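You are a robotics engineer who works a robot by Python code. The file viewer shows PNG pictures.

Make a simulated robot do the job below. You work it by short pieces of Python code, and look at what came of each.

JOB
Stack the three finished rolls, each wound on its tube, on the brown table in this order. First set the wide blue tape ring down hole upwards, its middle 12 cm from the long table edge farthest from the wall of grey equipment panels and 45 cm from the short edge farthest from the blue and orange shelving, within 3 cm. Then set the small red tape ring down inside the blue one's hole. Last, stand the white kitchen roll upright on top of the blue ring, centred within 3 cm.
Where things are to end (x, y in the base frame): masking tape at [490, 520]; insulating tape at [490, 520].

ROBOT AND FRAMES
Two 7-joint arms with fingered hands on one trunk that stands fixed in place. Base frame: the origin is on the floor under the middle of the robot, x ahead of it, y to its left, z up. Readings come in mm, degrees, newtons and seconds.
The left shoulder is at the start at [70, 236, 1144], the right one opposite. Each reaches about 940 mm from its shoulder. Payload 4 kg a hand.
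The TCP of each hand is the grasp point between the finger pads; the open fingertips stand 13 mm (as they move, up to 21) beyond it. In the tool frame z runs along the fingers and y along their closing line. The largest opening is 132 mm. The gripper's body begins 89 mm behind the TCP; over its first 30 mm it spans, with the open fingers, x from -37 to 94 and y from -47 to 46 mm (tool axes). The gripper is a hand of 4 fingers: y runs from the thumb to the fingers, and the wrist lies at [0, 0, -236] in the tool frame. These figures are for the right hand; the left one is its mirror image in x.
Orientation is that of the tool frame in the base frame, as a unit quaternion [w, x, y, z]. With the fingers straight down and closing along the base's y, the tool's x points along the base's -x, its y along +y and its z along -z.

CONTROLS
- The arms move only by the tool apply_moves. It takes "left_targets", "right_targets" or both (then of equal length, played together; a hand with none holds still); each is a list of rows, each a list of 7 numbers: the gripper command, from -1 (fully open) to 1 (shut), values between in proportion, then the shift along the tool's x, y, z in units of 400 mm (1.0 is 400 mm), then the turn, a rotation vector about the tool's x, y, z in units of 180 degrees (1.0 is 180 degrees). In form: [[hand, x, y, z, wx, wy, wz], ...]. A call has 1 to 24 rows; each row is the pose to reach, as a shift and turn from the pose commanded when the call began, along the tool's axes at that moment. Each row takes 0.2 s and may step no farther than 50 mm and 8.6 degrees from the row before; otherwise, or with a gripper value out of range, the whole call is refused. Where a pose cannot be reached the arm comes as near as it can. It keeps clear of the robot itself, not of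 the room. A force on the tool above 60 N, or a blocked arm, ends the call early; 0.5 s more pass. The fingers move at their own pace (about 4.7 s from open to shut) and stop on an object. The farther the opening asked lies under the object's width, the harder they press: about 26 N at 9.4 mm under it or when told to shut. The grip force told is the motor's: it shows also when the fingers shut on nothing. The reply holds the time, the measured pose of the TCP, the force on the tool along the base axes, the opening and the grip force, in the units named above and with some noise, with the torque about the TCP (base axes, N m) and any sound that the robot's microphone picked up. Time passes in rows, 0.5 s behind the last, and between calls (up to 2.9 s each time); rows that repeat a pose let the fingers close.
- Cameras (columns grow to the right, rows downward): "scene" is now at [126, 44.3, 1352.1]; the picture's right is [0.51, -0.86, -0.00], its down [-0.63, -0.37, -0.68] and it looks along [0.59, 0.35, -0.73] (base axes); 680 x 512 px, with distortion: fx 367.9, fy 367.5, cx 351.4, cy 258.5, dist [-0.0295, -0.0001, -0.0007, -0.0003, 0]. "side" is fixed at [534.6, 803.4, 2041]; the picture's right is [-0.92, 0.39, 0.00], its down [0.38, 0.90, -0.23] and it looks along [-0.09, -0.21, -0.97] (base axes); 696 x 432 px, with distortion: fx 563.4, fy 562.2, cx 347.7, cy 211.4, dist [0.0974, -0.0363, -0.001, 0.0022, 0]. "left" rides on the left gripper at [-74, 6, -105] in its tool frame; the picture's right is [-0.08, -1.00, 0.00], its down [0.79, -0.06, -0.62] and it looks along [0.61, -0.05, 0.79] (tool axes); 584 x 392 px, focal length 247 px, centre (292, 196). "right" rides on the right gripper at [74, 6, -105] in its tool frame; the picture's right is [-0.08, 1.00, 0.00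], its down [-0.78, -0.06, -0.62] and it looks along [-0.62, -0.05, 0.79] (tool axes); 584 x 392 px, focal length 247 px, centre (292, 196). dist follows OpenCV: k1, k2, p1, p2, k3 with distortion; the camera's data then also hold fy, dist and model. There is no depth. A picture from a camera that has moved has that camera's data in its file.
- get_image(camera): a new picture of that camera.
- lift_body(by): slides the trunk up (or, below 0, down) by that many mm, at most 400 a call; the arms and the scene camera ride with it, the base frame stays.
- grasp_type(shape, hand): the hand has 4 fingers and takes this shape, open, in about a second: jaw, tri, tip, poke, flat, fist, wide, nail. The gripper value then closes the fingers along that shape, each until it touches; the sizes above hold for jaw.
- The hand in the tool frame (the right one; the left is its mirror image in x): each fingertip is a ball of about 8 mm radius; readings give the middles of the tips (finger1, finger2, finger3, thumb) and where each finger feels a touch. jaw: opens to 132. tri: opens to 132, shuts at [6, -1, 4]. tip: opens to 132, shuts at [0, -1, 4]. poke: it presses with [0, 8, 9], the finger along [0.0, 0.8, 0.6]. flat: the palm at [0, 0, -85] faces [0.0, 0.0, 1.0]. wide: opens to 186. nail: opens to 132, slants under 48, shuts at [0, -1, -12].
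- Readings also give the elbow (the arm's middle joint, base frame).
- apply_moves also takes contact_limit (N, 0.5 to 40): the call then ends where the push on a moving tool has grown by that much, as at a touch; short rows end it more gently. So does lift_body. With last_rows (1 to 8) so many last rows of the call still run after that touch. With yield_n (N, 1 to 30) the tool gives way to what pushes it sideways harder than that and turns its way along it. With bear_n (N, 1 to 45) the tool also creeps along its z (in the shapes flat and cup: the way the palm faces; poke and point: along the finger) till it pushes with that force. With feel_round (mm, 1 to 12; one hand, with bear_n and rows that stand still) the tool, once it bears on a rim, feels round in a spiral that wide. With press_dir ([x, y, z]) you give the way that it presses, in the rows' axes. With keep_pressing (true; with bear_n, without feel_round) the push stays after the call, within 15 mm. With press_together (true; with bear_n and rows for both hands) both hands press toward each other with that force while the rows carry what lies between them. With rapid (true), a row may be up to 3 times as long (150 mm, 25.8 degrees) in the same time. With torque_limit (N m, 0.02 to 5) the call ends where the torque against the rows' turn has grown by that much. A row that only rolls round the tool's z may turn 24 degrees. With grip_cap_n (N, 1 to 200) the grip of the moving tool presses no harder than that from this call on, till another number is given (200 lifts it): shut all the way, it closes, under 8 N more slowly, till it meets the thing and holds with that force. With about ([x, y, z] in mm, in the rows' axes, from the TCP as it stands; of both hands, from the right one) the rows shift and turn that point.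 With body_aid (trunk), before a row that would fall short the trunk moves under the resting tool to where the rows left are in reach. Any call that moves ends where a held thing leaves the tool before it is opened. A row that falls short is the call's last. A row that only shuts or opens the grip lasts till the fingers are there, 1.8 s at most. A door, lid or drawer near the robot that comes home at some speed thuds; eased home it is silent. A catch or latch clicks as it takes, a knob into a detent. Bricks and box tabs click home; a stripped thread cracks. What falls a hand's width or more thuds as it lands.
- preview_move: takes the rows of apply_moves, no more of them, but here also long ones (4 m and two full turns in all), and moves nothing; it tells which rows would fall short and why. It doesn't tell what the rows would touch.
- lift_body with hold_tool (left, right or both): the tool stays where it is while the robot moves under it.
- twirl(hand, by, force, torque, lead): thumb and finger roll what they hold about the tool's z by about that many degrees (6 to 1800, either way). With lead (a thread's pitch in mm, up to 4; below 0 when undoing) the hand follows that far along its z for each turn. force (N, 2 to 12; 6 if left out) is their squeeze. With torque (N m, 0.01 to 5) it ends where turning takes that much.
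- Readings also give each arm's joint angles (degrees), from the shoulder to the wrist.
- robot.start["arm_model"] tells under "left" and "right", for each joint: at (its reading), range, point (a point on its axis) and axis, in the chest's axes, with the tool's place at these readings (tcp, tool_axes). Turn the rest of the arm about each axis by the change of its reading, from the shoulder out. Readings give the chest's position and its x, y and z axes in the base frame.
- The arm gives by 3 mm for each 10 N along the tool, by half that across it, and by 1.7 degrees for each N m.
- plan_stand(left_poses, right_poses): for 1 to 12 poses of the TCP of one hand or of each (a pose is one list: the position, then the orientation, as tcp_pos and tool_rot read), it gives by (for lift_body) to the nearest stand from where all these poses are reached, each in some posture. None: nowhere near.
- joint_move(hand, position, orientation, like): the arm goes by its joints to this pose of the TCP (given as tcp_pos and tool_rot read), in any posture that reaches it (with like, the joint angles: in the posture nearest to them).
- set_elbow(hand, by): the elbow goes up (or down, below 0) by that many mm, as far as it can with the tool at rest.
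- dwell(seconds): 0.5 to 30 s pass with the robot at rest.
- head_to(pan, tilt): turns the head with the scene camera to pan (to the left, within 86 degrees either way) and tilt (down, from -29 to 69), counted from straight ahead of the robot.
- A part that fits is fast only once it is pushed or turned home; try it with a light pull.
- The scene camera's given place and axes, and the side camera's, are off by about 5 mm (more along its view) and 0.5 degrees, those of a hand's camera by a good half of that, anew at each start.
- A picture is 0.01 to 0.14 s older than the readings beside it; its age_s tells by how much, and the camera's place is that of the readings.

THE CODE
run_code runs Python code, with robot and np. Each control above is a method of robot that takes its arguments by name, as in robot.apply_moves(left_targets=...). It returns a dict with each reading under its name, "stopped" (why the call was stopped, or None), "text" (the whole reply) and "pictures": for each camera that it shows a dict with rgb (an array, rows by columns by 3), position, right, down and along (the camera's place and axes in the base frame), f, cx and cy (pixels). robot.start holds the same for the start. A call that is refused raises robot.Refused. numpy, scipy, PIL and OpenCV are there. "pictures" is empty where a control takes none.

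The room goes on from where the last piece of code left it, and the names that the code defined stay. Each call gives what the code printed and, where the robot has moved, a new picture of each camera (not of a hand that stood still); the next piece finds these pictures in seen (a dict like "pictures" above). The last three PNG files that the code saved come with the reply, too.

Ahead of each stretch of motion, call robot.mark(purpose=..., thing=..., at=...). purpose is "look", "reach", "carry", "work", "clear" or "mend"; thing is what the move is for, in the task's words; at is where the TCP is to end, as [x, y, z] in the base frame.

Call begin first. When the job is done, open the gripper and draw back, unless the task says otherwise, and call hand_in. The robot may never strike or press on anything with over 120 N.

Request:
begin()

```text
The code runs in /workdir/runs/start0.
t: 0.0
left_tcp_pos: [401.4, 515.1, 961.4]
left_tool_rot: [-0.001, 0.0, 1.0, -0.001]
left_force: [-0.1, -0.6, -0.1]
left_ft_torque: [0.01, 0.01, -0.01]
left_opening: 131.5
left_gripper_force: 0.1
left_shape: jaw
left_fingertips: [[-23.2, 74.1, 5.1], [0.3, 74.7, 5.3], [23.1, 74.4, 5.6], [-0.2, -75.6, 3.8]]
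left_joint angles: [114.6, -6.9, 91.2, 108.3, 83.7, 23.5, -102.5]
left_elbow: [388.3, 223.8, 1288.6]
right_tcp_pos: [557.1, 64.6, 1020.3]
right_tool_rot: [-0.001, -0.001, 1.0, 0.0]
right_force: [0.7, 0.3, 0.1]
right_ft_torque: [0.0, 0.02, 0.0]
right_opening: 132.0
right_gripper_force: 0.0
right_shape: jaw
right_fingertips: [[22.6, 73.4, 5.4], [0.1, 74.1, 4.9], [-23.2, 73.4, 4.6], [0.4, -75.1, 3.7]]
right_joint angles: [123.5, -7.7, -110.2, 64.1, -83.7, 40.2, 68.0]
right_elbow: [357.8, -161.3, 1321.5]
trunk travel left (down, up): [-623.0, 317.0]
chest position: [5.5, 2.0, 1143.2]
chest axes: [[1.0, 0.0004, -0.0038], [-0.0004, 1.0, -0.0015], [0.0038, 0.0015, 1.0]]
head pan, tilt: [30.8, 46.6]
at 0 s; pictures: scene, right, left, side
```

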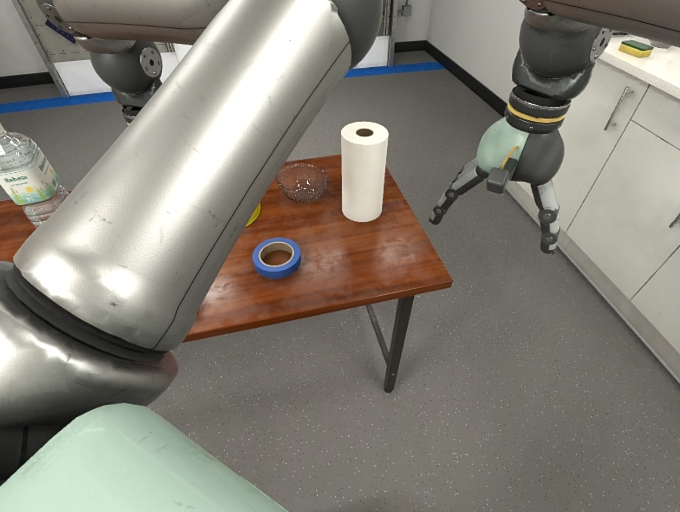

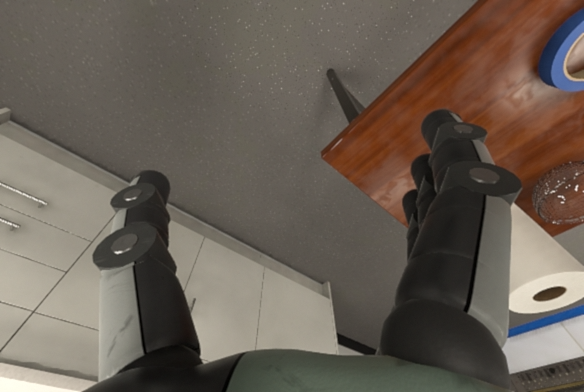

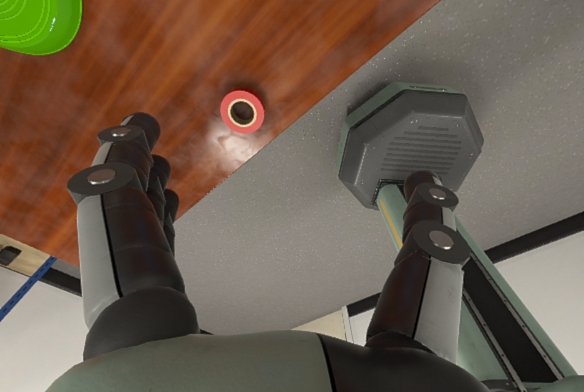

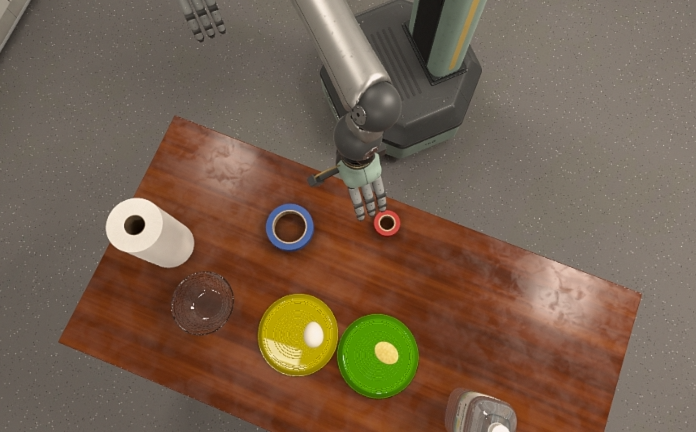

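```python
import numpy as np, cv2, json
from PIL import Image
s=robot.start
print(s.keys())
for k,p in s['pictures'].items():
    print(k,{a:(b if a!='rgb' else b.shape) for a,b in p.items()})
print(s['arm_model'])
for k in ['side','scene','left']:
    im=Image.fromarray(s['pictures'][k]['rgb']); im.resize((im.width*2,im.height*2),Image.LANCZOS).save(k+'0.png')
```

```text
dict_keys(['stopped', 'text', 't', 'left_tcp_pos', 'left_tool_rot', 'left_force', 'left_ft_torque', 'left_opening', 'left_gripper_force', 'left_shape', 'left_fingertips', 'left_joint angles', 'left_elbow', 'right_tcp_pos', 'right_tool_rot', 'right_force', 'right_ft_torque', 'right_opening', 'right_gripper_force', 'right_shape', 'right_fingertips', 'right_joint angles', 'right_elbow', 'trunk travel left (down, up)', 'chest position', 'chest axes', 'head pan, tilt', 'pictures', 'arm_model'])
scene {'position': array([ 126. ,   44.3, 1352.1]), 'right': array([ 5.123e-01, -8.588e-01, -7.000e-04]), 'down': array([-0.6264, -0.3732, -0.6844]), 'along': array([ 0.5875,  0.351 , -0.7291]), 'f': 367.9, 'cx': 351.4, 'cy': 258.5, 'fy': 367.5, 'dist': array([-0.0295, -0.0001, -0.0007, -0.0003,  0.    ]), 'model': 'radial', 'age_s': 0.038, 'rgb': (512, 680, 3)}
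right {'position': array([ 482. ,   70.8, 1127.3]), 'right': array([ 7.600e-02,  9.971e-01, -5.000e-04]), 'down': array([ 0.7855, -0.0597,  0.616 ]), 'along': array([ 0.6142, -0.0472, -0.7877]), 'f': 247.4, 'cx': 292.0, 'cy': 196.0, 'age_s': 0.041, 'rgb': (392, 584, 3)}
left {'position': array([ 475.8,  520.2, 1068.1]), 'right': array([ 0.0795, -0.9968,  0.0017]), 'down': array([-0.7839, -0.0616,  0.6178]), 'along': array([-0.6157, -0.0505, -0.7864]), 'f': 247.4, 'cx': 292.0, 'cy': 196.0, 'age_s': 0.023, 'rgb': (392, 584, 3)}
side {'position': array([ 534.6,  803.4, 2041. ]), 'right': array([-0.921 ,  0.3896,  0.    ]), 'down': array([ 0.3791,  0.8961, -0.2309]), 'along': array([-0.09  , -0.2127, -0.973 ]), 'f': 563.4, 'cx': 347.7, 'cy': 211.4, 'fy': 562.2, 'dist': array([ 0.0974, -0.0363, -0.001 ,  0.0022,  0.    ]), 'model': 'radial', 'age_s': 0.103, 'rgb': (432, 696, 3)}
{'left': {'at': [114.58, -6.85, 91.19, 108.31, 83.72, 23.53, -102.49], 'range': [[-66.0, 170.0], [-23.0, 147.0], [-147.0, 147.0], [2.0, 144.0], [-84.0, 84.0], [-115.0, 115.0], [-172.0, 172.0]], 'point': [[65.7, 160.5, 0.8], [65.7, 233.8, 0.9], [159.6, 221.3, 44.3], [382.4, 223.3, 146.5], [362.2, 504.1, 131.3], [393.3, 511.0, 59.5], [393.6, 511.1, 4.5]], 'axis': [[0.0, -1.0, -0.0015], [-0.4194, -0.0014, 0.9078], [-0.9013, 0.12, -0.4162], [-0.417, 0.0192, 0.9087], [-0.8925, -0.198, -0.4054], [-0.2167, 0.9762, 0.0003], [-0.0066, -0.0018, 1.0]], 'slides': [False, False, False, False, False, False, False], 'tcp': [394.8, 511.4, -176.8], 'tool_axes': [[-1.0, -0.0004, -0.0066], [-0.0004, 1.0, 0.0018], [0.0066, 0.0018, -1.0]]}, 'right': {'at': [123.47, -7.72, -110.2, 64.13, -83.68, 40.23, 68.04], 'range': [[-66.0, 170.0], [-23.0, 147.0], [-147.0, 147.0], [2.0, 144.0], [-84.0, 84.0], [-115.0, 115.0], [-172.0,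 172.0]], 'point': [[65.7, -164.0, 0.3], [65.7, -237.2, 0.2], [151.6, -223.3, 57.5], [354.8, -161.7, 180.0], [499.5, 80.3, 177.9], [546.9, 61.4, 118.3], [547.3, 61.5, 63.3]], 'axis': [[0.0, -1.0, -0.0015], [0.5547, 0.0012, -0.8321], [0.8245, 0.1334, 0.5499], [-0.5591, 0.3411, 0.7557], [0.7041, -0.2859, 0.65], [0.3735, 0.9276, 0.0034], [0.0063, 0.0011, -1.0]], 'slides': [False, False, False, False, False, False, False], 'tcp': [548.4, 61.7, -118.1], 'tool_axes': [[-1.0, -0.0005, -0.0063], [-0.0005, 1.0, 0.0011], [0.0063, 0.0011, -1.0]]}}
at 0 s; pictures: side0.png, scene0.png, left0.png
```

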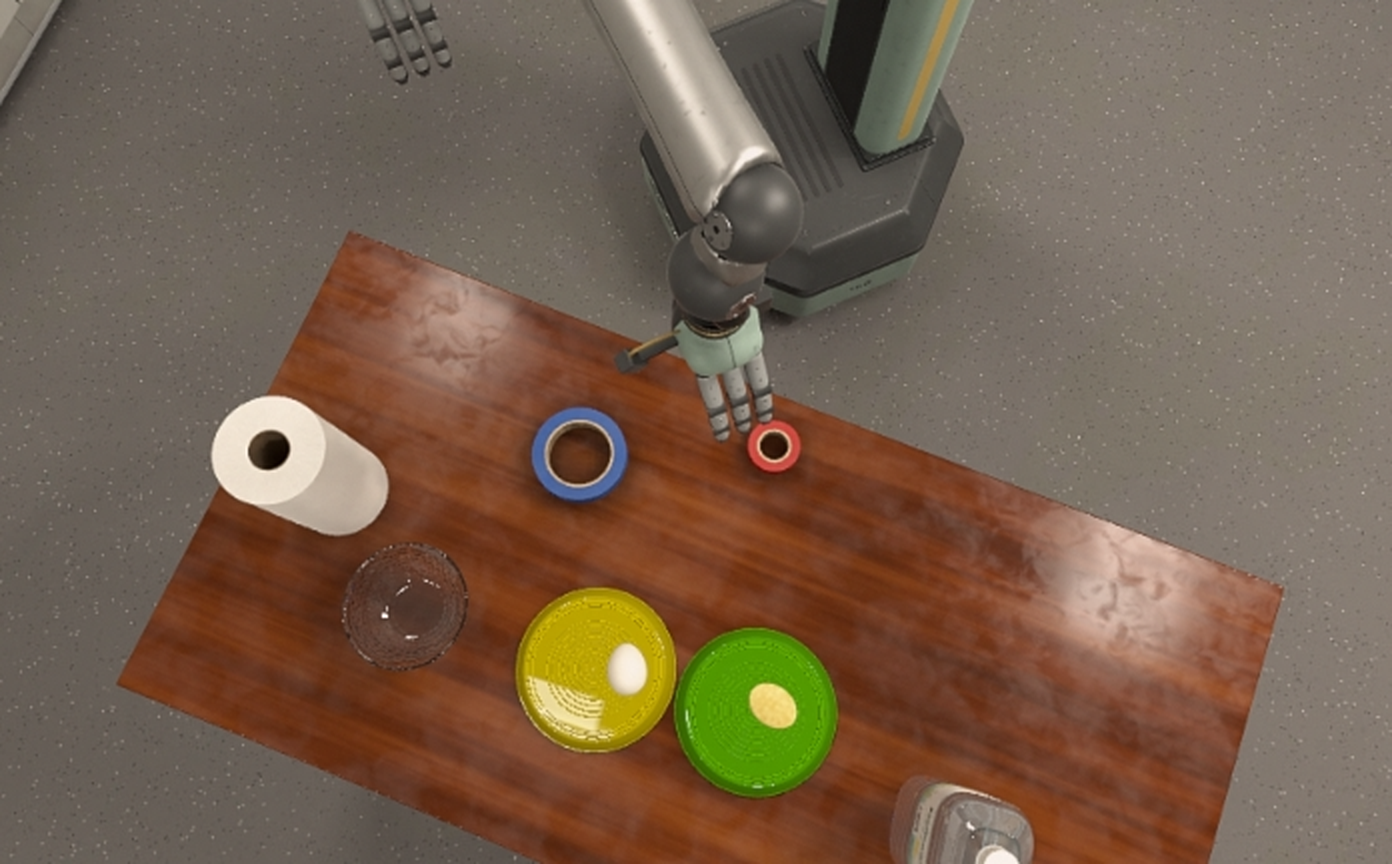

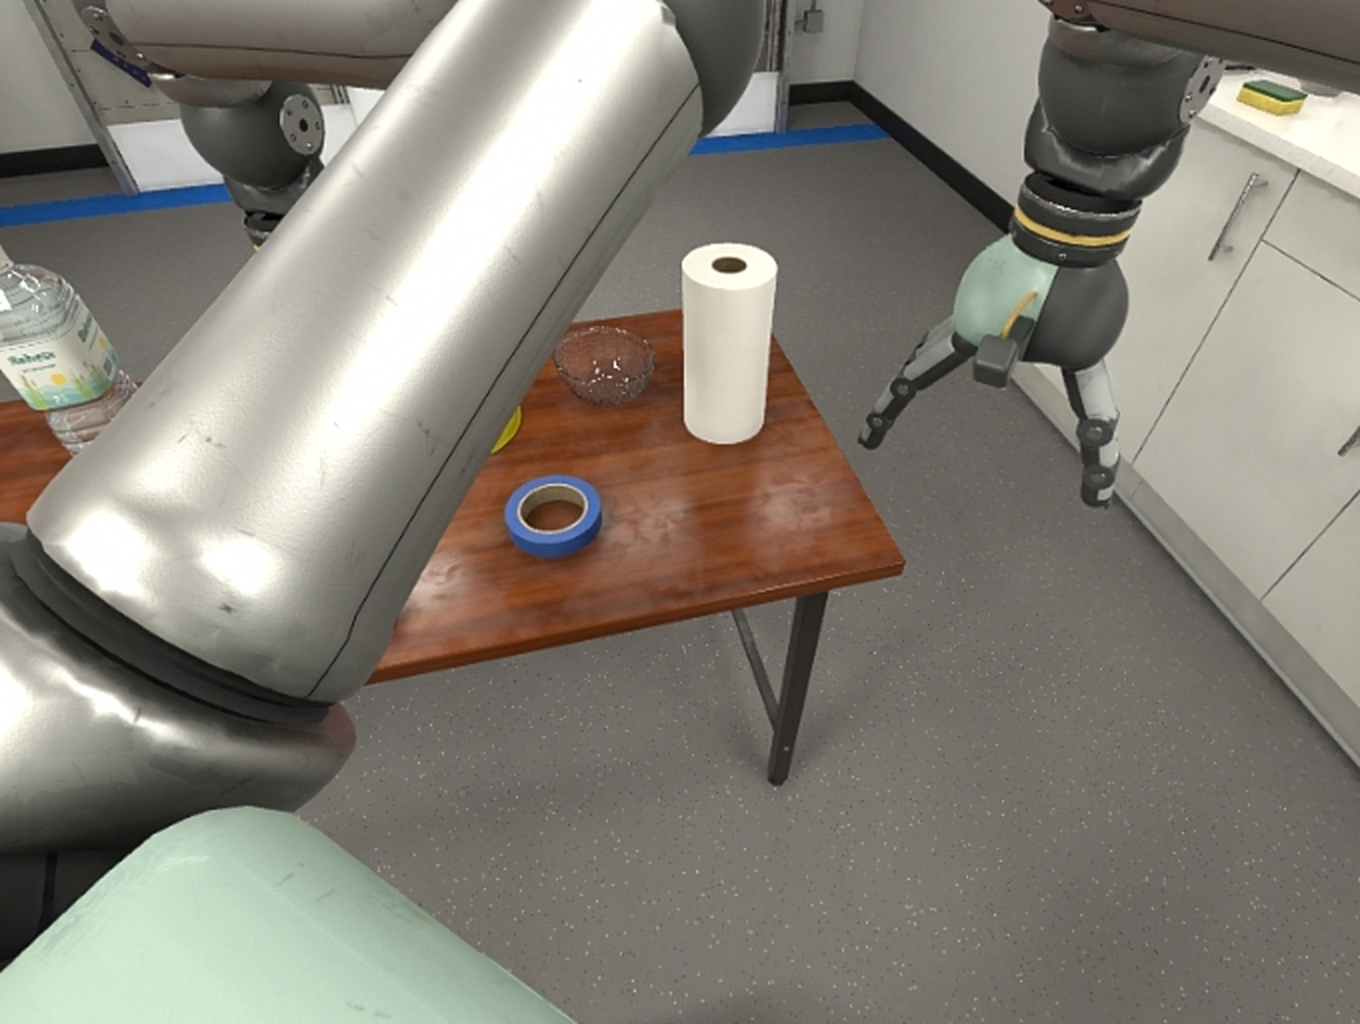

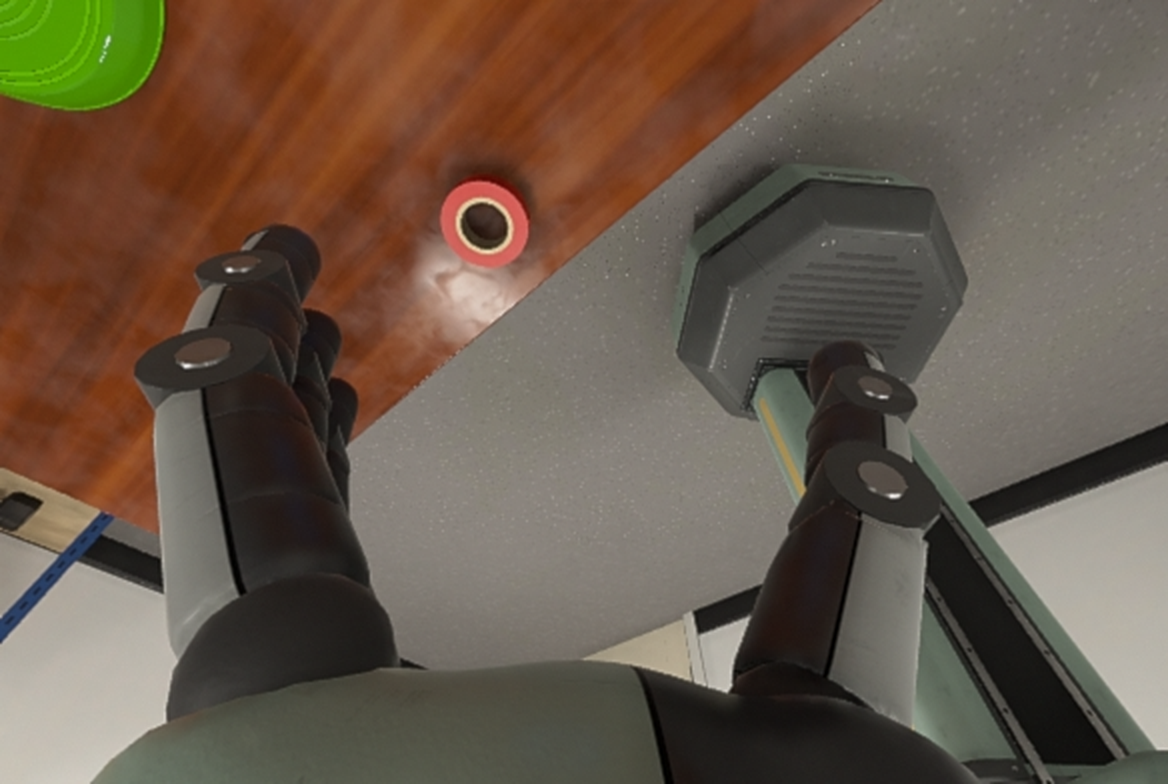

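```python
from scipy.spatial.transform import Rotation as Rot
from scipy.optimize import least_squares
P0=s['pictures']
def Kd(p):
    K=np.array([[p['f'],0,p['cx']],[0,p.get('fy',p['f']),p['cy']],[0,0,1.]])
    return K,np.array(p.get('dist',np.zeros(5)),float)
def Rc(p):
    R=np.array([p['right'],p['down'],p['along']],float)
    u,_,vt=np.linalg.svd(R); return u@vt
def ray(p,uv):
    K,d=Kd(p)
    n=cv2.undistortPoints(np.array([[uv]],float),K,d)[0,0]
    v=Rc(p).T@np.array([n[0],n[1],1]); return np.array(p['position'],float),v/np.linalg.norm(v)
def proj(p,X):
    K,d=Kd(p); X=np.atleast_2d(np.array(X,float))
    c=(X-p['position'])@Rc(p).T
    return cv2.projectPoints(c,np.zeros(3),np.zeros(3),K,d)[0][:,0]
def onz(p,uv,z):
    o,v=ray(p,uv); return o+v*(z-o[2])/v[2]
def tri(obs):
    A=np.zeros((3,3));b=np.zeros(3)
    for p,uv in obs:
        o,v=ray(p,uv);M=np.eye(3)-np.outer(v,v);A+=M;b+=M@o
    X=np.linalg.solve(A,b)
    return X,[np.round(proj(p,X)[0]-uv,1) for p,uv in obs]
def crop(p,box,name,sc=8,marks=None):
    im=Image.fromarray(p['rgb']).crop(box); im=im.resize((im.width*sc,im.height*sc),Image.BICUBIC)
    a=np.array(im)
    if marks is not None:
        for u,v in marks:
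            cv2.circle(a,(int((u+.5-box[0])*sc),int((v+.5-box[1])*sc)),1,(0,255,0),-1)
    Image.fromarray(a).save(name)
np.set_printoptions(suppress=True,precision=2)
print('corner',tri([(P0['side'],(174.5,115.5)),(P0['scene'],(452,281)),(P0['right'],(321,153))]))
print('blue',tri([(P0['side'],(289.5,226.5)),(P0['scene'],(276,253.5))]))
print('red',tri([(P0['side'],(386.6,222.3)),(P0['left'],(242,111.5))]))
print('roll',tri([(P0['side'],(134,224.5)),(P0['scene'],(364.3,132)),(P0['right'],(549,294))]))
crop(P0['side'],(255,192,415,262),'a.png',8)
crop(P0['scene'],(235,110,405,290),'b.png',6)
crop(P0['left'],(200,70,290,150),'c.png',10)
```

```text
corner (array([713.71, 114.46, 699.86]), [array([1.5, 1. ]), array([4.1, 0. ]), array([ 2.8, -0.5])])
blue (array([551.76, 500.16, 733.3 ]), [array([1.7, 0.4]), array([ 1.6, -0.7])])
red (array([341.47, 578.21, 714.86]), [array([-1.4,  2.1]), array([2.2, 3.9])])
roll (array([835.46, 421.97, 931.28]), [array([-0.1,  1.1]), array([ 4. , -0.7]), array([ 5.9, -3.2])])
at 0 s; pictures: a.png, b.png, c.png
```

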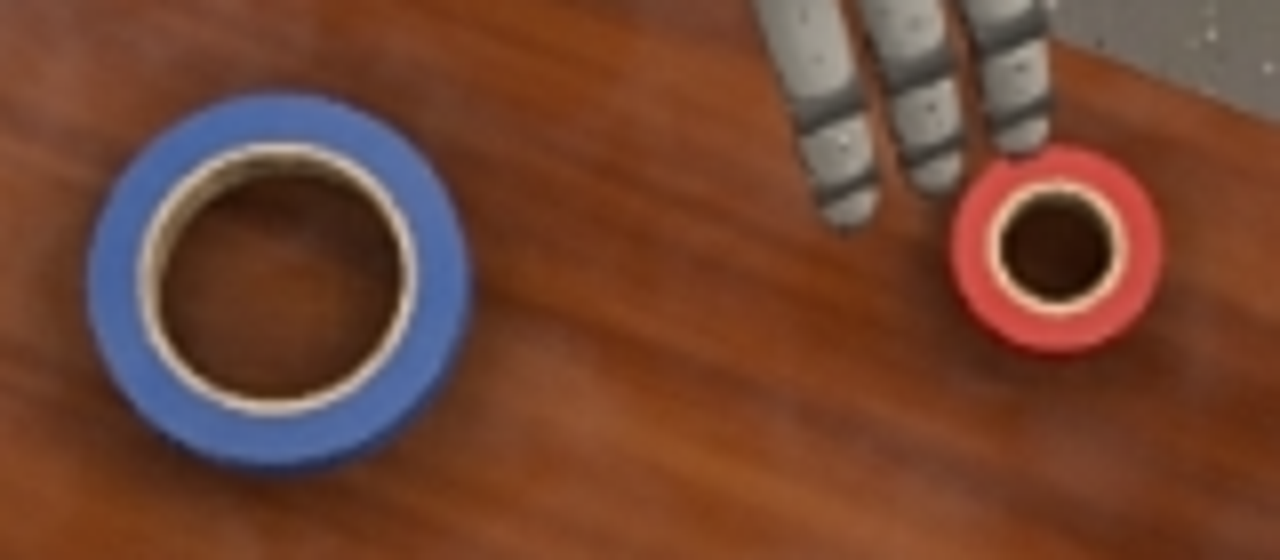

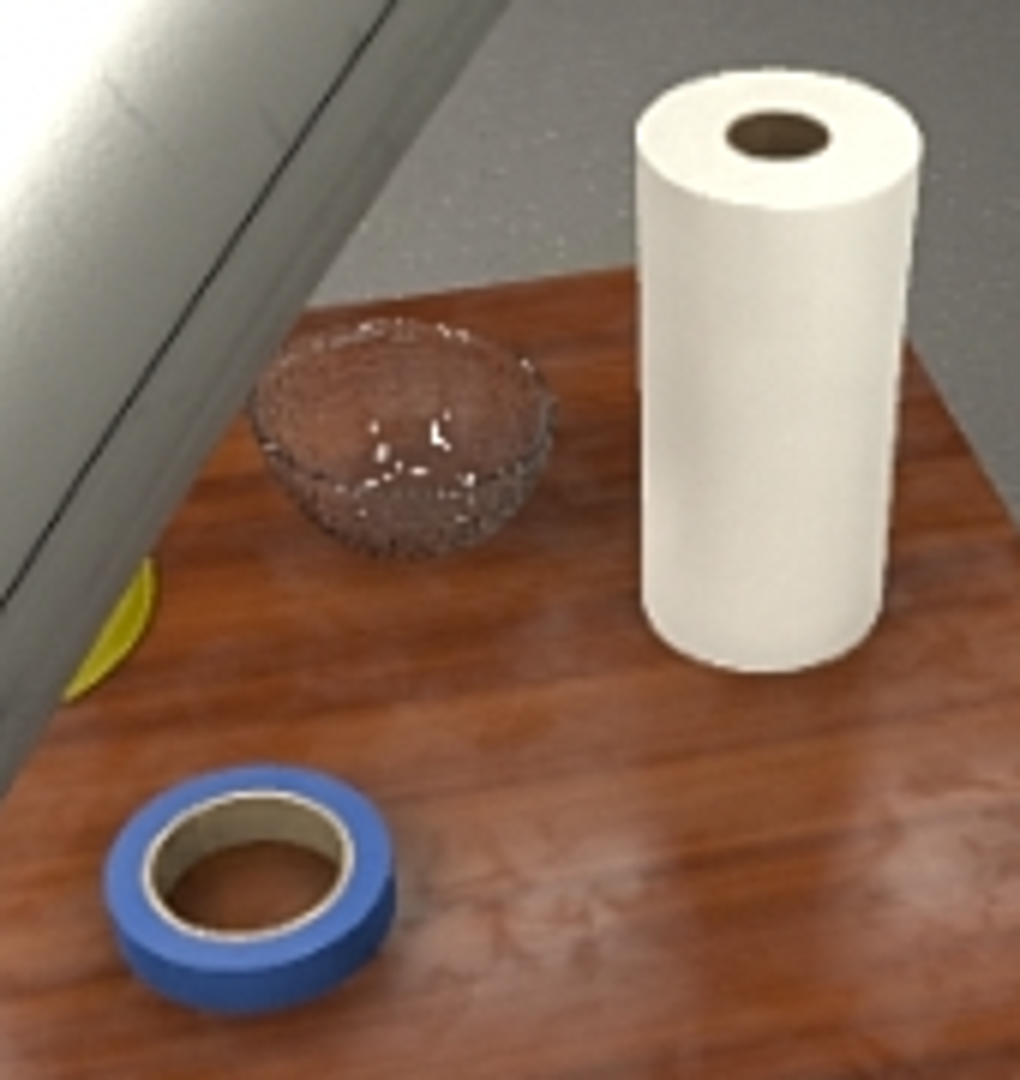

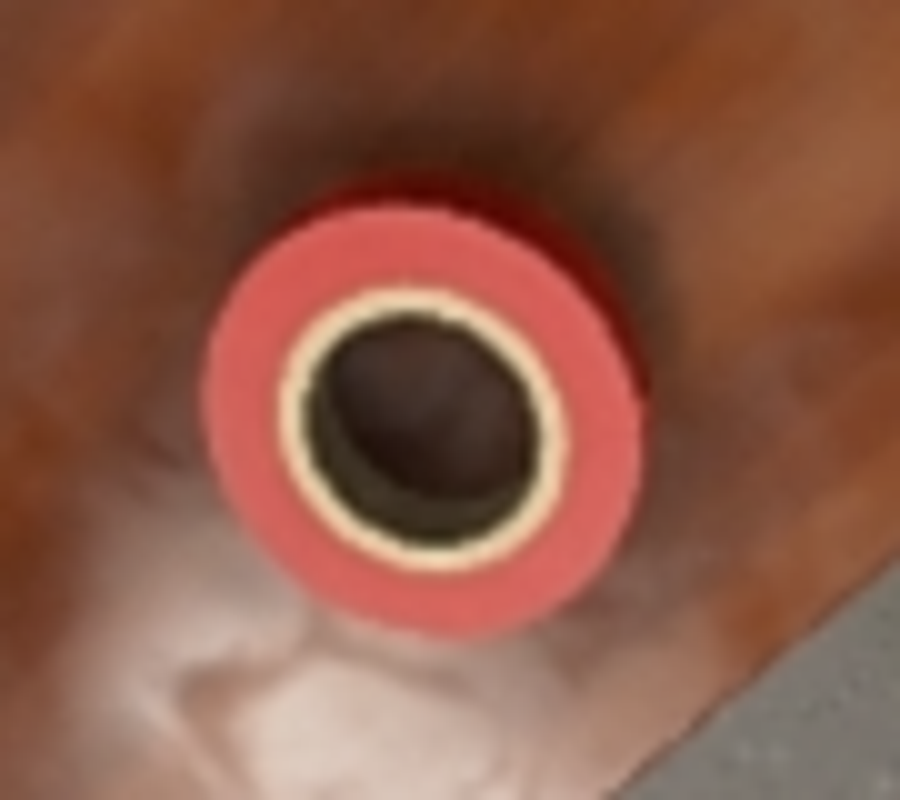

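```python
def cp(box,sc,x,y): return (box[0]+x/sc-.5, box[1]+y/sc-.5)
def circfit(p,pts,z):
    X=np.array([onz(p,q,z)[:2] for q in pts])
    r=least_squares(lambda a:np.linalg.norm(X-a[:2],axis=1)-a[2],[*X.mean(0),30]);return r.x,np.round(r.fun,1)
A=(255,192);B=(235,110);C=(200,70)
print('blue out side',circfit(P0['side'],[cp(A,8,*q) for q in [(88,280),(280,90),(468,280),(280,465)]],731))
print('blue in side',circfit(P0['side'],[cp(A,8,*q) for q in [(150,280),(280,153),(405,280),(280,403)]],731))
print('red out side',circfit(P0['side'],[cp(A,8,*q) for q in [(951,245),(1065,142),(1162,245),(1057,350)]],719))
print('red in side',circfit(P0['side'],[cp(A,8,*q) for q in [(1000,245),(1057,190),(1114,245),(1057,302)]],719))
print('red out left',circfit(P0['left'],[cp(C,10,*q) for q in [(202,390),(400,203),(643,440),(450,640)]],719))
print('red in left',circfit(P0['left'],[cp(C,10,*q) for q in [(302,415),(410,310),(541,440),(435,550)]],719))
print('blue out scene',circfit(P0['scene'],[cp(B,6,*q) for q in [(104,885),(260,764),(392,850),(240,972)]],731))
print('blue in scene',circfit(P0['scene'],[cp(B,6,*q) for q in [(150,875),(255,795),(346,855),(240,932)]],731))
for z in [695,700,705]:
    print(z,'blue bottom',onz(P0['scene'],cp(B,6,240,1014),z),onz(P0['scene'],cp(B,6,240,972),731),onz(P0['scene'],cp(B,6,262,840),z),onz(P0['scene'],cp(B,6,255,795),731))
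print('roll top scene',circfit(P0['scene'],[cp(B,6,*q) for q in [(636,140),(778,69),(922,140),(778,210)]],931))
print('roll bot scene',circfit(P0['scene'],[cp(B,6,*q) for q in [(643,605),(690,655),(765,672),(840,655),(884,605)]],700))
print('roll top side',circfit(P0['side'],[cp((0,0),2,*q) for q in [(212,452),(270,396),(326,450),(268,505)]],931))
cs=[onz(P0['side'],cp((0,0),2,*q),700) for q in [(350,231),(1283,588),(118,684)]]
print(cs)
e1=(cs[1]-cs[0]);print(np.linalg.norm(e1));e1/=np.linalg.norm(e1);e2=cs[2]-cs[0];print(np.linalg.norm(e2));e2/=np.linalg.norm(e2)
print(e1,e2,cs[0]+450*e1+120*e2)
for n,q,z in [('bowl',(405,605),760),('yellow',(596,668),720),('green',(756,711),720),('bottle',(997,858),1000)]:
    print(n,onz(P0['side'],cp((0,0),2,*q),z))
```

```text
blue out side (array([555.06, 495.81,  56.63]), array([-0.3,  0.3, -0.3,  0.3]))
blue in side (array([555.41, 496.18,  37.88]), array([-0.1,  0.1, -0.1,  0.1]))
red out side (array([336.86, 575.22,  31.82]), array([-0.2,  0.2, -0.2,  0.2]))
red in side (array([336.79, 575.46,  17.14]), array([-0.1,  0.1, -0.1,  0.1]))
red out left (array([346.48, 580.6 ,  31.06]), array([-0. ,  0.1, -0. ,  0. ]))
red in left (array([346.43, 580.9 ,  16.97]), array([-0.1,  0.2, -0.2,  0.1]))
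blue out scene (array([549.86, 503.97,  56.31]), array([-0.4,  0.4, -0.4,  0.4]))
blue in scene (array([550.61, 504.77,  37.76]), array([ 0.4, -0.3,  0.3, -0.4]))
695 blue bottom [508.55 481.98 695.  ] [503.72 471.03 731.  ] [588.   534.46 695.  ] [581.36 526.09 731.  ]
700 blue bottom [505.64 478.65 700.  ] [503.72 471.03 731.  ] [584.48 530.73 700.  ] [581.36 526.09 731.  ]
705 blue bottom [502.73 475.32 705.  ] [503.72 471.03 731.  ] [580.97 527.   705.  ] [581.36 526.09 731.  ]
roll top scene (array([827.19, 427.9 ,  55.59]), array([-0.2,  0.1, -0.2,  0.2]))
roll bot scene (array([831.99, 432.51,  56.51]), array([ 0. , -0.1,  0.2, -0.1,  0. ]))
roll top side (array([834.37, 419.73,  55.6 ]), array([-0.1,  0.1, -0.1,  0.1]))
[array([715.85, 109.35, 700.  ]), array([-135.46,  953.41,  700.  ]), array([1134.06,  534.67,  700.  ])]
1198.818324305793
596.4884786165464
[-0.71  0.7   0.  ] [0.7  0.71 0.  ] [480.43 511.75 700.  ]
bowl [797.63 588.62 760.  ]
yellow [629.94 734.35 720.  ]
green [480.82 848.61 720.  ]
bottle [ 351.14 1027.94 1000.  ]
at 0 s; pictures: none, as the robot has not moved
```

```python
from scipy.spatial.transform import Slerp
from scipy.interpolate import CubicSpline, PchipInterpolator
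def q2R(q): return Rot.from_quat([q[1],q[2],q[3],q[0]])
def R2q(R):
    x,y,z,w=R.as_quat(); return [w,x,y,z]
DOWN=Rot.from_matrix(np.diag([-1.,1,-1]))
def ori(yaw=0,pitch=0,roll=0):
    # pitch: fingers swing from down toward the heading; roll: about the heading
    return Rot.from_euler('z',yaw,degrees=True)*Rot.from_euler('x',roll,degrees=True)*Rot.from_euler('y',-pitch,degrees=True)*DOWN
def gv(w,full=132.): return float(np.clip(1-2*w/full,-1,1))
cur={'p':np.array(s['left_tcp_pos'],float),'R':q2R(s['left_tool_rot']),'g':-1.}
def rows_of(poses,c=None):
    c=c or cur; out=[]
    for p,R,g in poses:
        d=c['R'].inv().apply(np.array(p,float)-c['p'])/400
        w=(c['R'].inv()*R).as_rotvec()/np.pi
        out.append([float(g),*map(float,d),*map(float,w)])
    return out
def ease(n):
    t=np.arange(1,n+1)/n; return 0.5-0.5*np.cos(np.pi*t)
def bez(pts,u):
    pts=[np.array(p,float) for p in pts]
    while len(pts)>1: pts=[a*(1-u)+b*u for a,b in zip(pts[:-1],pts[1:])]
    return pts[0]
def path(ctrl,R1,g,n,c=None,rwin=(0,1)):
    c=c or cur
    pts=[c['p']]+list(ctrl); U=np.linspace(0,1,400); X=np.array([bez(pts,u) for u in U])
    L=np.r_[0,np.cumsum(np.linalg.norm(np.diff(X,axis=0),axis=1))]+U*1e-6; L/=L[-1]
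    sl=Slerp([0,1],Rot.concatenate([c['R'],R1])); out=[]
    for e in ease(n):
        r=np.clip((e-rwin[0])/(rwin[1]-rwin[0]),0,1)
        out.append((bez(pts,np.interp(e,L,U)),sl(r),g(e) if callable(g) else g))
    return out
def steps(poses,c=None):
    c=c or cur; p,R=c['p'],c['R'];m=[0,0]
    for a,b,_ in poses:
        m=[max(m[0],np.linalg.norm(a-p)),max(m[1],np.degrees((R.inv()*b).magnitude()))];p,R=a,b
    return np.round(m,1)
LOG=[]
def show(r):
    print('\n'.join(l for l in r['text'].split('\n') if not l.startswith('right_')))
def go(poses,**kw):
    r=robot.apply_moves(left_targets=rows_of(poses),**kw)
    if r['stopped'] is None:
        cur.update(p=np.array(poses[-1][0],float),R=poses[-1][1],g=poses[-1][2])
    else:
        cur.update(p=np.array(r['left_tcp_pos'],float),R=q2R(r['left_tool_rot']),g=poses[-1][2])
    LOG.append(r);show(r);return r
def pose(p,R): return [*map(float,p),*map(float,R2q(R))]
print(robot.preview_move(left_targets=rows_of([([553,501,790],DOWN,-1),([553,501,716],DOWN,-1),([490,520,716],DOWN,-1),([345,604,718],DOWN,-1),([490,544,738],ori(0,0,15),-1),([490,544,820],ori(0,0,15),-1),([700,395,860],ori(14,80),-1),([831,425,850],ori(14,90),-1),([831,425,900],ori(14,90),-1),([490,520,900],ori(30,90),-1),([490,520,875],ori(30,90),-1),([400,468,875],ori(30,90),-1)]))['text'])
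for pit in [0,30,45,60,75,90]:
    print(pit,robot.plan_stand(left_poses=[pose([831,425,860],ori(14,pit)),pose([490,520,885],ori(30,pit))])['text'])
```

```text
left hand would fall short: row 10, 11, 12 (row 10: the arm would meet the robot's body; short by 82.0 mm and 4.0 degrees; another posture of the arm reaches the last pose; with body_aid the robot looks for a place from which the rows are in reach)
left fingertips at the last pose, as now bent (base frame): [[367.0, 533.0, 900.0], [367.0, 533.0, 877.0], [367.0, 533.0, 854.0], [441.0, 403.0, 876.0]]
0 by: None
30 by: 0.0
45 by: -100.0
60 by: -100.0
75 by: -100.0
90 by: -200.0
at 0 s; pictures: scene, side
```

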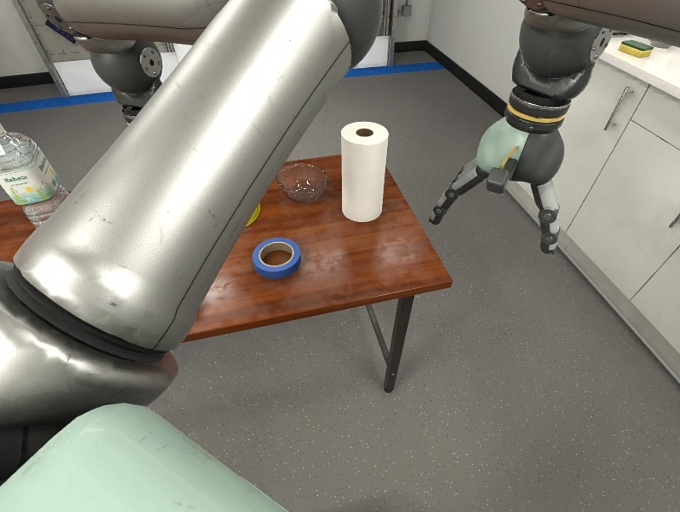

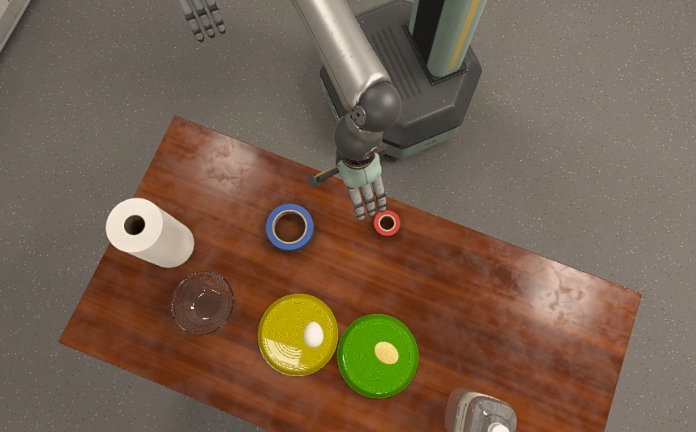

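```python
pre=[([553,501,716],DOWN,-1),([490,520,716],DOWN,-1),([345,604,718],DOWN,-1),([490,544,738],ori(0,0,15),-1),([490,544,820],ori(0,0,15),-1)]
for pit in [90,75,60,45]:
  for y1,y2 in [(14,14),(0,0),(0,-20),(14,50),(14,70)]:
    R1=ori(y1,pit);R2=ori(y2,pit);z1=R1.apply([0,0,1]);z2=R2.apply([0,0,1])
    G=np.array([831,425,860.]);T=np.array([490,520,885.])
    r=robot.preview_move(left_targets=rows_of(pre+[(G-120*z1,R1,-1),(G,R1,-1),(G+[0,0,50],R1,-1),(T+[0,0,25],R2,-1),(T,R2,-1),(T-100*z2,R2,-1)]))
    print(pit,y1,y2,r['text'].split('\n')[0][:200])
```

```text
90 14 14 left hand would fall short: row 9, 10, 11 (row 9: the arm would meet the robot's body; short by 132.0 mm and 0.0 degrees; another posture of the arm reaches the last pose; with body_aid the robot look
90 0 0 left hand would fall short: row 9, 10, 11 (row 9: joint 6 at its end (1 is at the shoulder); short by 41.0 mm and 0.0 degrees; another posture of the arm reaches the last pose; with body_aid the robot
90 0 -20 left hand would fall short: row 9, 10, 11 (row 9: joint 6 at its end (1 is at the shoulder); short by 108.0 mm and 7.0 degrees; another posture of the arm reaches the last pose; with body_aid the robo
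90 14 50 left hand would fall short: row 9, 10, 11 (row 9: joint 2, 3 at its end (1 is at the shoulder); short by 154.0 mm and 17.0 degrees; another posture of the arm reaches the last pose; with body_aid the 
90 14 70 left hand would fall short: row 9, 10, 11 (row 9: joint 2, 3 at its end (1 is at the shoulder); short by 228.0 mm and 40.0 degrees; another posture of the arm reaches the last pose; with body_aid the 
75 14 14 left hand would fall short: row 11 (row 11: joint 6 at its end (1 is at the shoulder); short by 11.0 mm and 0.0 degrees; another posture of the arm reaches the last pose; with body_aid the robot looks
75 0 0 left hand would fall short: row 11 (row 11: joint 6 at its end (1 is at the shoulder); short by 87.0 mm and 0.0 degrees; another posture of the arm reaches the last pose; with body_aid the robot looks
75 0 -20 every row is in reach
75 14 50 left hand would fall short: row 9, 10, 11 (row 9: the arm would meet the robot's body; short by 192.0 mm and 21.0 degrees; another posture of the arm reaches the last pose; with body_aid the robot loo
75 14 70 left hand would fall short: row 9, 10, 11 (row 9: the arm would meet the robot's body; short by 241.0 mm and 41.0 degrees; the last pose is in reach with the trunk moved by 150.0 mm; with body_aid the
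60 14 14 left hand would fall short: row 11 (row 11: joint 4, 5 at its end (1 is at the shoulder); short by 8.0 mm and 0.0 degrees; the last pose is in reach with the trunk moved by 50.0 mm; with body_aid the 
60 0 0 every row is in reach
60 0 -20 every row is in reach
60 14 50 left hand would fall short: row 9, 10, 11 (row 9: the arm would meet the robot's body; short by 101.0 mm and 10.0 degrees; the last pose is in reach with the trunk moved by 50.0 mm; with body_aid the 
60 14 70 left hand would fall short: row 9, 10, 11 (row 9: the arm would meet the robot's body; short by 211.0 mm and 34.0 degrees; the last pose is in reach with the trunk moved by 200.0 mm; with body_aid the
45 14 14 every row is in reach
45 0 0 every row is in reach
45 0 -20 every row is in reach
45 14 50 left hand would fall short: row 11 (row 11: the arm would meet the robot's body; short by 55.0 mm and 0.0 degrees; another posture of the arm reaches the last pose; with body_aid the robot looks for a
45 14 70 left hand would fall short: row 9, 10, 11 (row 9: the arm would meet the robot's body; short by 72.0 mm and 11.0 degrees; another posture of the arm reaches the last pose; with body_aid the robot look
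at 0 s; pictures: scene, side
```

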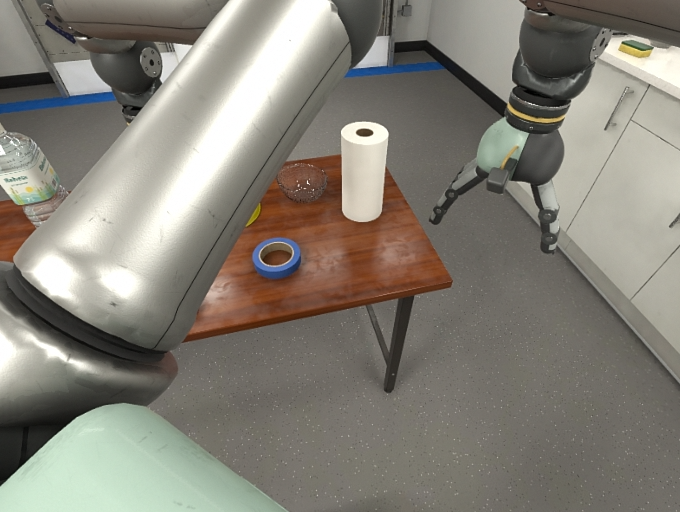

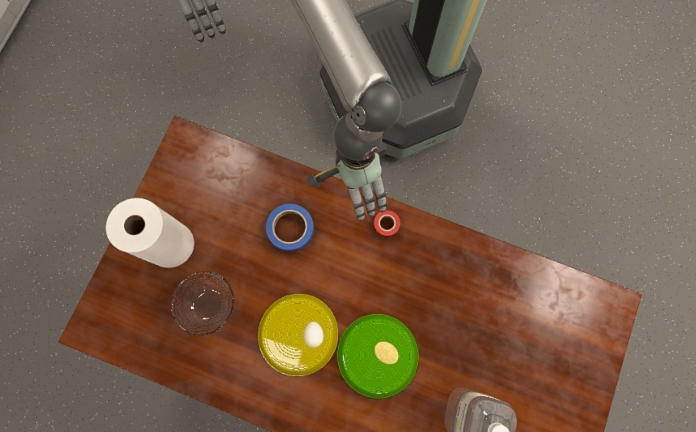

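```python
robot.mark(purpose="reach",thing="wide blue tape ring",at=[555,502,718])
ps=path([[555,502,900],[555,502,780]],DOWN,-1,10);print(steps(ps))
r=go(ps)
```

```text
[39.3  0. ]
t: 3.1
left_tcp_pos: [556.1, 499.7, 782.2]
left_tool_rot: [0.0, 0.0, 1.0, 0.0]
left_force: [-0.2, -0.6, -0.5]
left_ft_torque: [-0.01, -0.02, 0.01]
left_opening: 131.5
left_gripper_force: 0.1
left_shape: jaw
left_fingertips: [[-23.2, 74.1, 5.1], [0.3, 74.7, 5.3], [23.1, 74.4, 5.6], [-0.2, -75.6, 3.8]]
left_joint angles: [103.0, 1.2, 120.1, 77.4, 62.6, 18.9, -79.8]
left_elbow: [410.8, 268.9, 1207.0]
left joints allow a turn about the tool's z of: [100.0, -270.0]
trunk travel left (down, up): [-623.0, 317.0]
chest position: [6.0, 2.0, 1143.6]
chest axes: [[1.0, 0.0, -0.0042], [0.0, 1.0, -0.0015], [0.0042, 0.0015, 1.0]]
head pan, tilt: [30.8, 46.6]
at 3 s; pictures: scene, left, side
```

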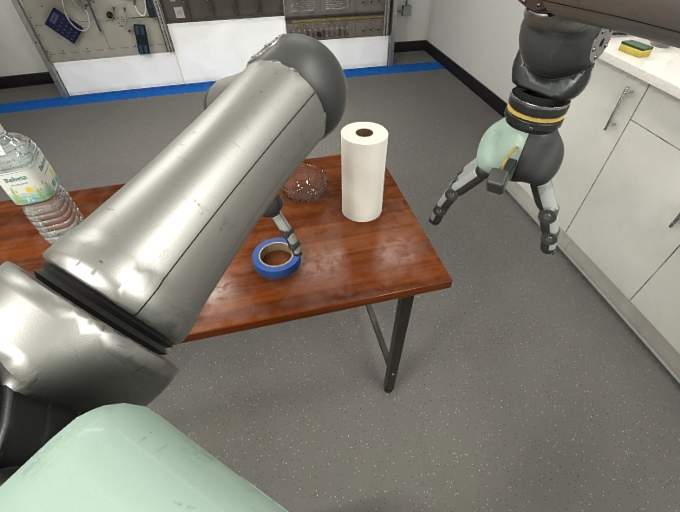

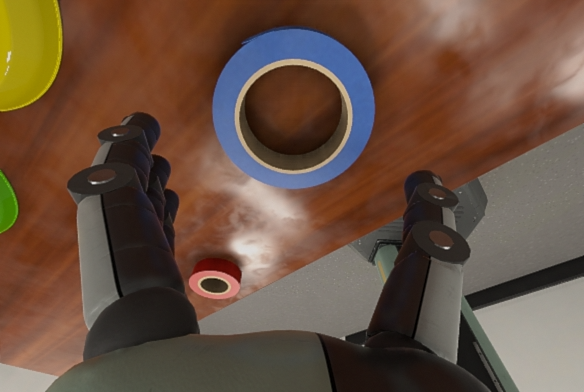

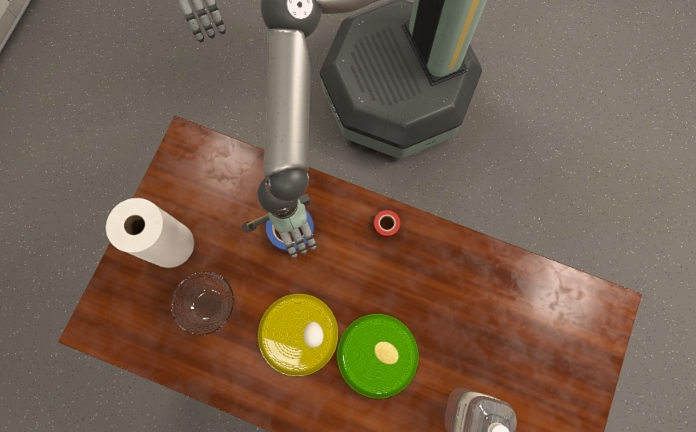

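```python
from scipy.ndimage import map_coordinates, gaussian_filter1d
r=robot.get_image(camera='left');print(r['text'][:600])
L1=r['pictures']['left'];print({a:b for a,b in L1.items() if a!='rgb'})
print({a:b for a,b in seen['left'].items() if a!='rgb'})
def edges(p,c,rad,z,win=3.,angs=None,minG=4):
    angs=np.arange(0,360,5) if angs is None else angs
    out=[];img=p['rgb'].astype(float)
    for a in np.radians(angs):
        rr=np.linspace(rad-win,rad+win,61)
        X=np.c_[c[0]+rr*np.cos(a),c[1]+rr*np.sin(a),np.full(61,z)]
        uv=proj(p,X)
        if uv.min()<1 or uv[:,0].max()>img.shape[1]-2 or uv[:,1].max()>img.shape[0]-2: continue
        v=np.array([map_coordinates(img[...,k],[uv[:,1],uv[:,0]],order=1) for k in range(3)])
        ds=np.linalg.norm(uv[1]-uv[0])
        g=np.linalg.norm(gaussian_filter1d(v,max(.6/ds,1),axis=1,order=1,mode='nearest'),axis=0)/ds
        i=np.argmax(g)
        if g[i]>minG and 0<i<60: out.append(uv[i])
    return np.array(out)
def rfit(p,pts,z):
    X=np.array([onz(p,q,z)[:2] for q in pts])
    r=least_squares(lambda a:np.linalg.norm(X-a[:2],axis=1)-a[2],[*X.mean(0),30],loss='soft_l1',f_scale=.2);return r.x,np.median(abs(r.fun))
def auto(p,pts0,z,win=2.,angs=None):
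    a,_=circfit(p,pts0,z)
    for i in range(3):
        e=edges(p,a[:2],a[2],z,win,angs);a,res=rfit(p,e,z)
    return a,res,e
bo=auto(L1,[(213,108),(295,28),(374,108),(293,188)],728,4)
bi=auto(L1,[(239,117),(294,64),(348,117),(294,169)],728,1.5)
for z in [722,725,728,731,734]:
    print(z,rfit(L1,bo[2],z),rfit(L1,bi[2],z))
r0o=auto(P0['left'],[cp(C,10,*q) for q in [(202,390),(400,203),(643,440),(450,640)]],719,2.5)
r0i=auto(P0['left'],[cp(C,10,*q) for q in [(302,415),(410,310),(541,440),(435,550)]],719,2)
r1i=auto(L1,[(200,285),(213,278),(227,285),(213,292)],719,2.5)
for z in [713,716,719,722,725]:
    print(z,rfit(P0['left'],r0o[2],z)[0],rfit(P0['left'],r0i[2],z)[0],rfit(L1,r1i[2],z)[0])
crop(L1,(200,15,390,200),'a.png',6,np.r_[bo[2],bi[2]])
crop(L1,(175,245,255,310),'b.png',12,r1i[2])
```

```text
taken
{'position': array([629.4, 505. , 888. ]), 'right': array([ 0.08, -1.  , -0.  ]), 'down': array([-0.79, -0.06,  0.62]), 'along': array([-0.61, -0.05, -0.79]), 'f': 247.4, 'cx': 292.0, 'cy': 196.0, 'age_s': 0.014}
{'position': array([629.4, 505. , 888. ]), 'right': array([ 0.08, -1.  , -0.  ]), 'down': array([-0.79, -0.06,  0.62]), 'along': array([-0.61, -0.05, -0.79]), 'f': 247.4, 'cx': 292.0, 'cy': 196.0, 'age_s': 0.014}
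722 (array([563.18, 499.48,  55.24]), np.float64(0.13126021480704608)) (array([563.11, 499.46,  37.22]), np.float64(0.0549147234531695))
725 (array([564.38, 499.58,  54.24]), np.float64(0.12891984468219064)) (array([564.31, 499.56,  36.55]), np.float64(0.053926438081770556))
728 (array([565.57, 499.68,  53.24]), np.float64(0.12658660748703454)) (array([565.51, 499.66,  35.88]), np.float64(0.05293834905579686))
731 (array([566.77, 499.78,  52.24]), np.float64(0.12428673402808954)) (array([566.71, 499.76,  35.21]), np.float64(0.05195043174681757))
734 (array([567.97, 499.88,  51.24]), np.float64(0.1219769491832281)) (array([567.91, 499.86,  34.53]), np.float64(0.0509626643352199))
713 [344.34 581.67  31.27] [344.2  581.79  16.91] [343.94 581.08  16.69]
716 [345.45 581.15  31.01] [345.32 581.27  16.77] [348.83 579.78  16.41]
719 [346.56 580.63  30.74] [346.43 580.75  16.63] [353.73 578.47  16.12]
722 [347.67 580.11  30.48] [347.54 580.23  16.49] [358.62 577.17  15.83]
725 [348.78 579.59  30.22] [348.65 579.71  16.34] [363.51 575.87  15.55]
at 3 s; pictures: a.png, b.png
```

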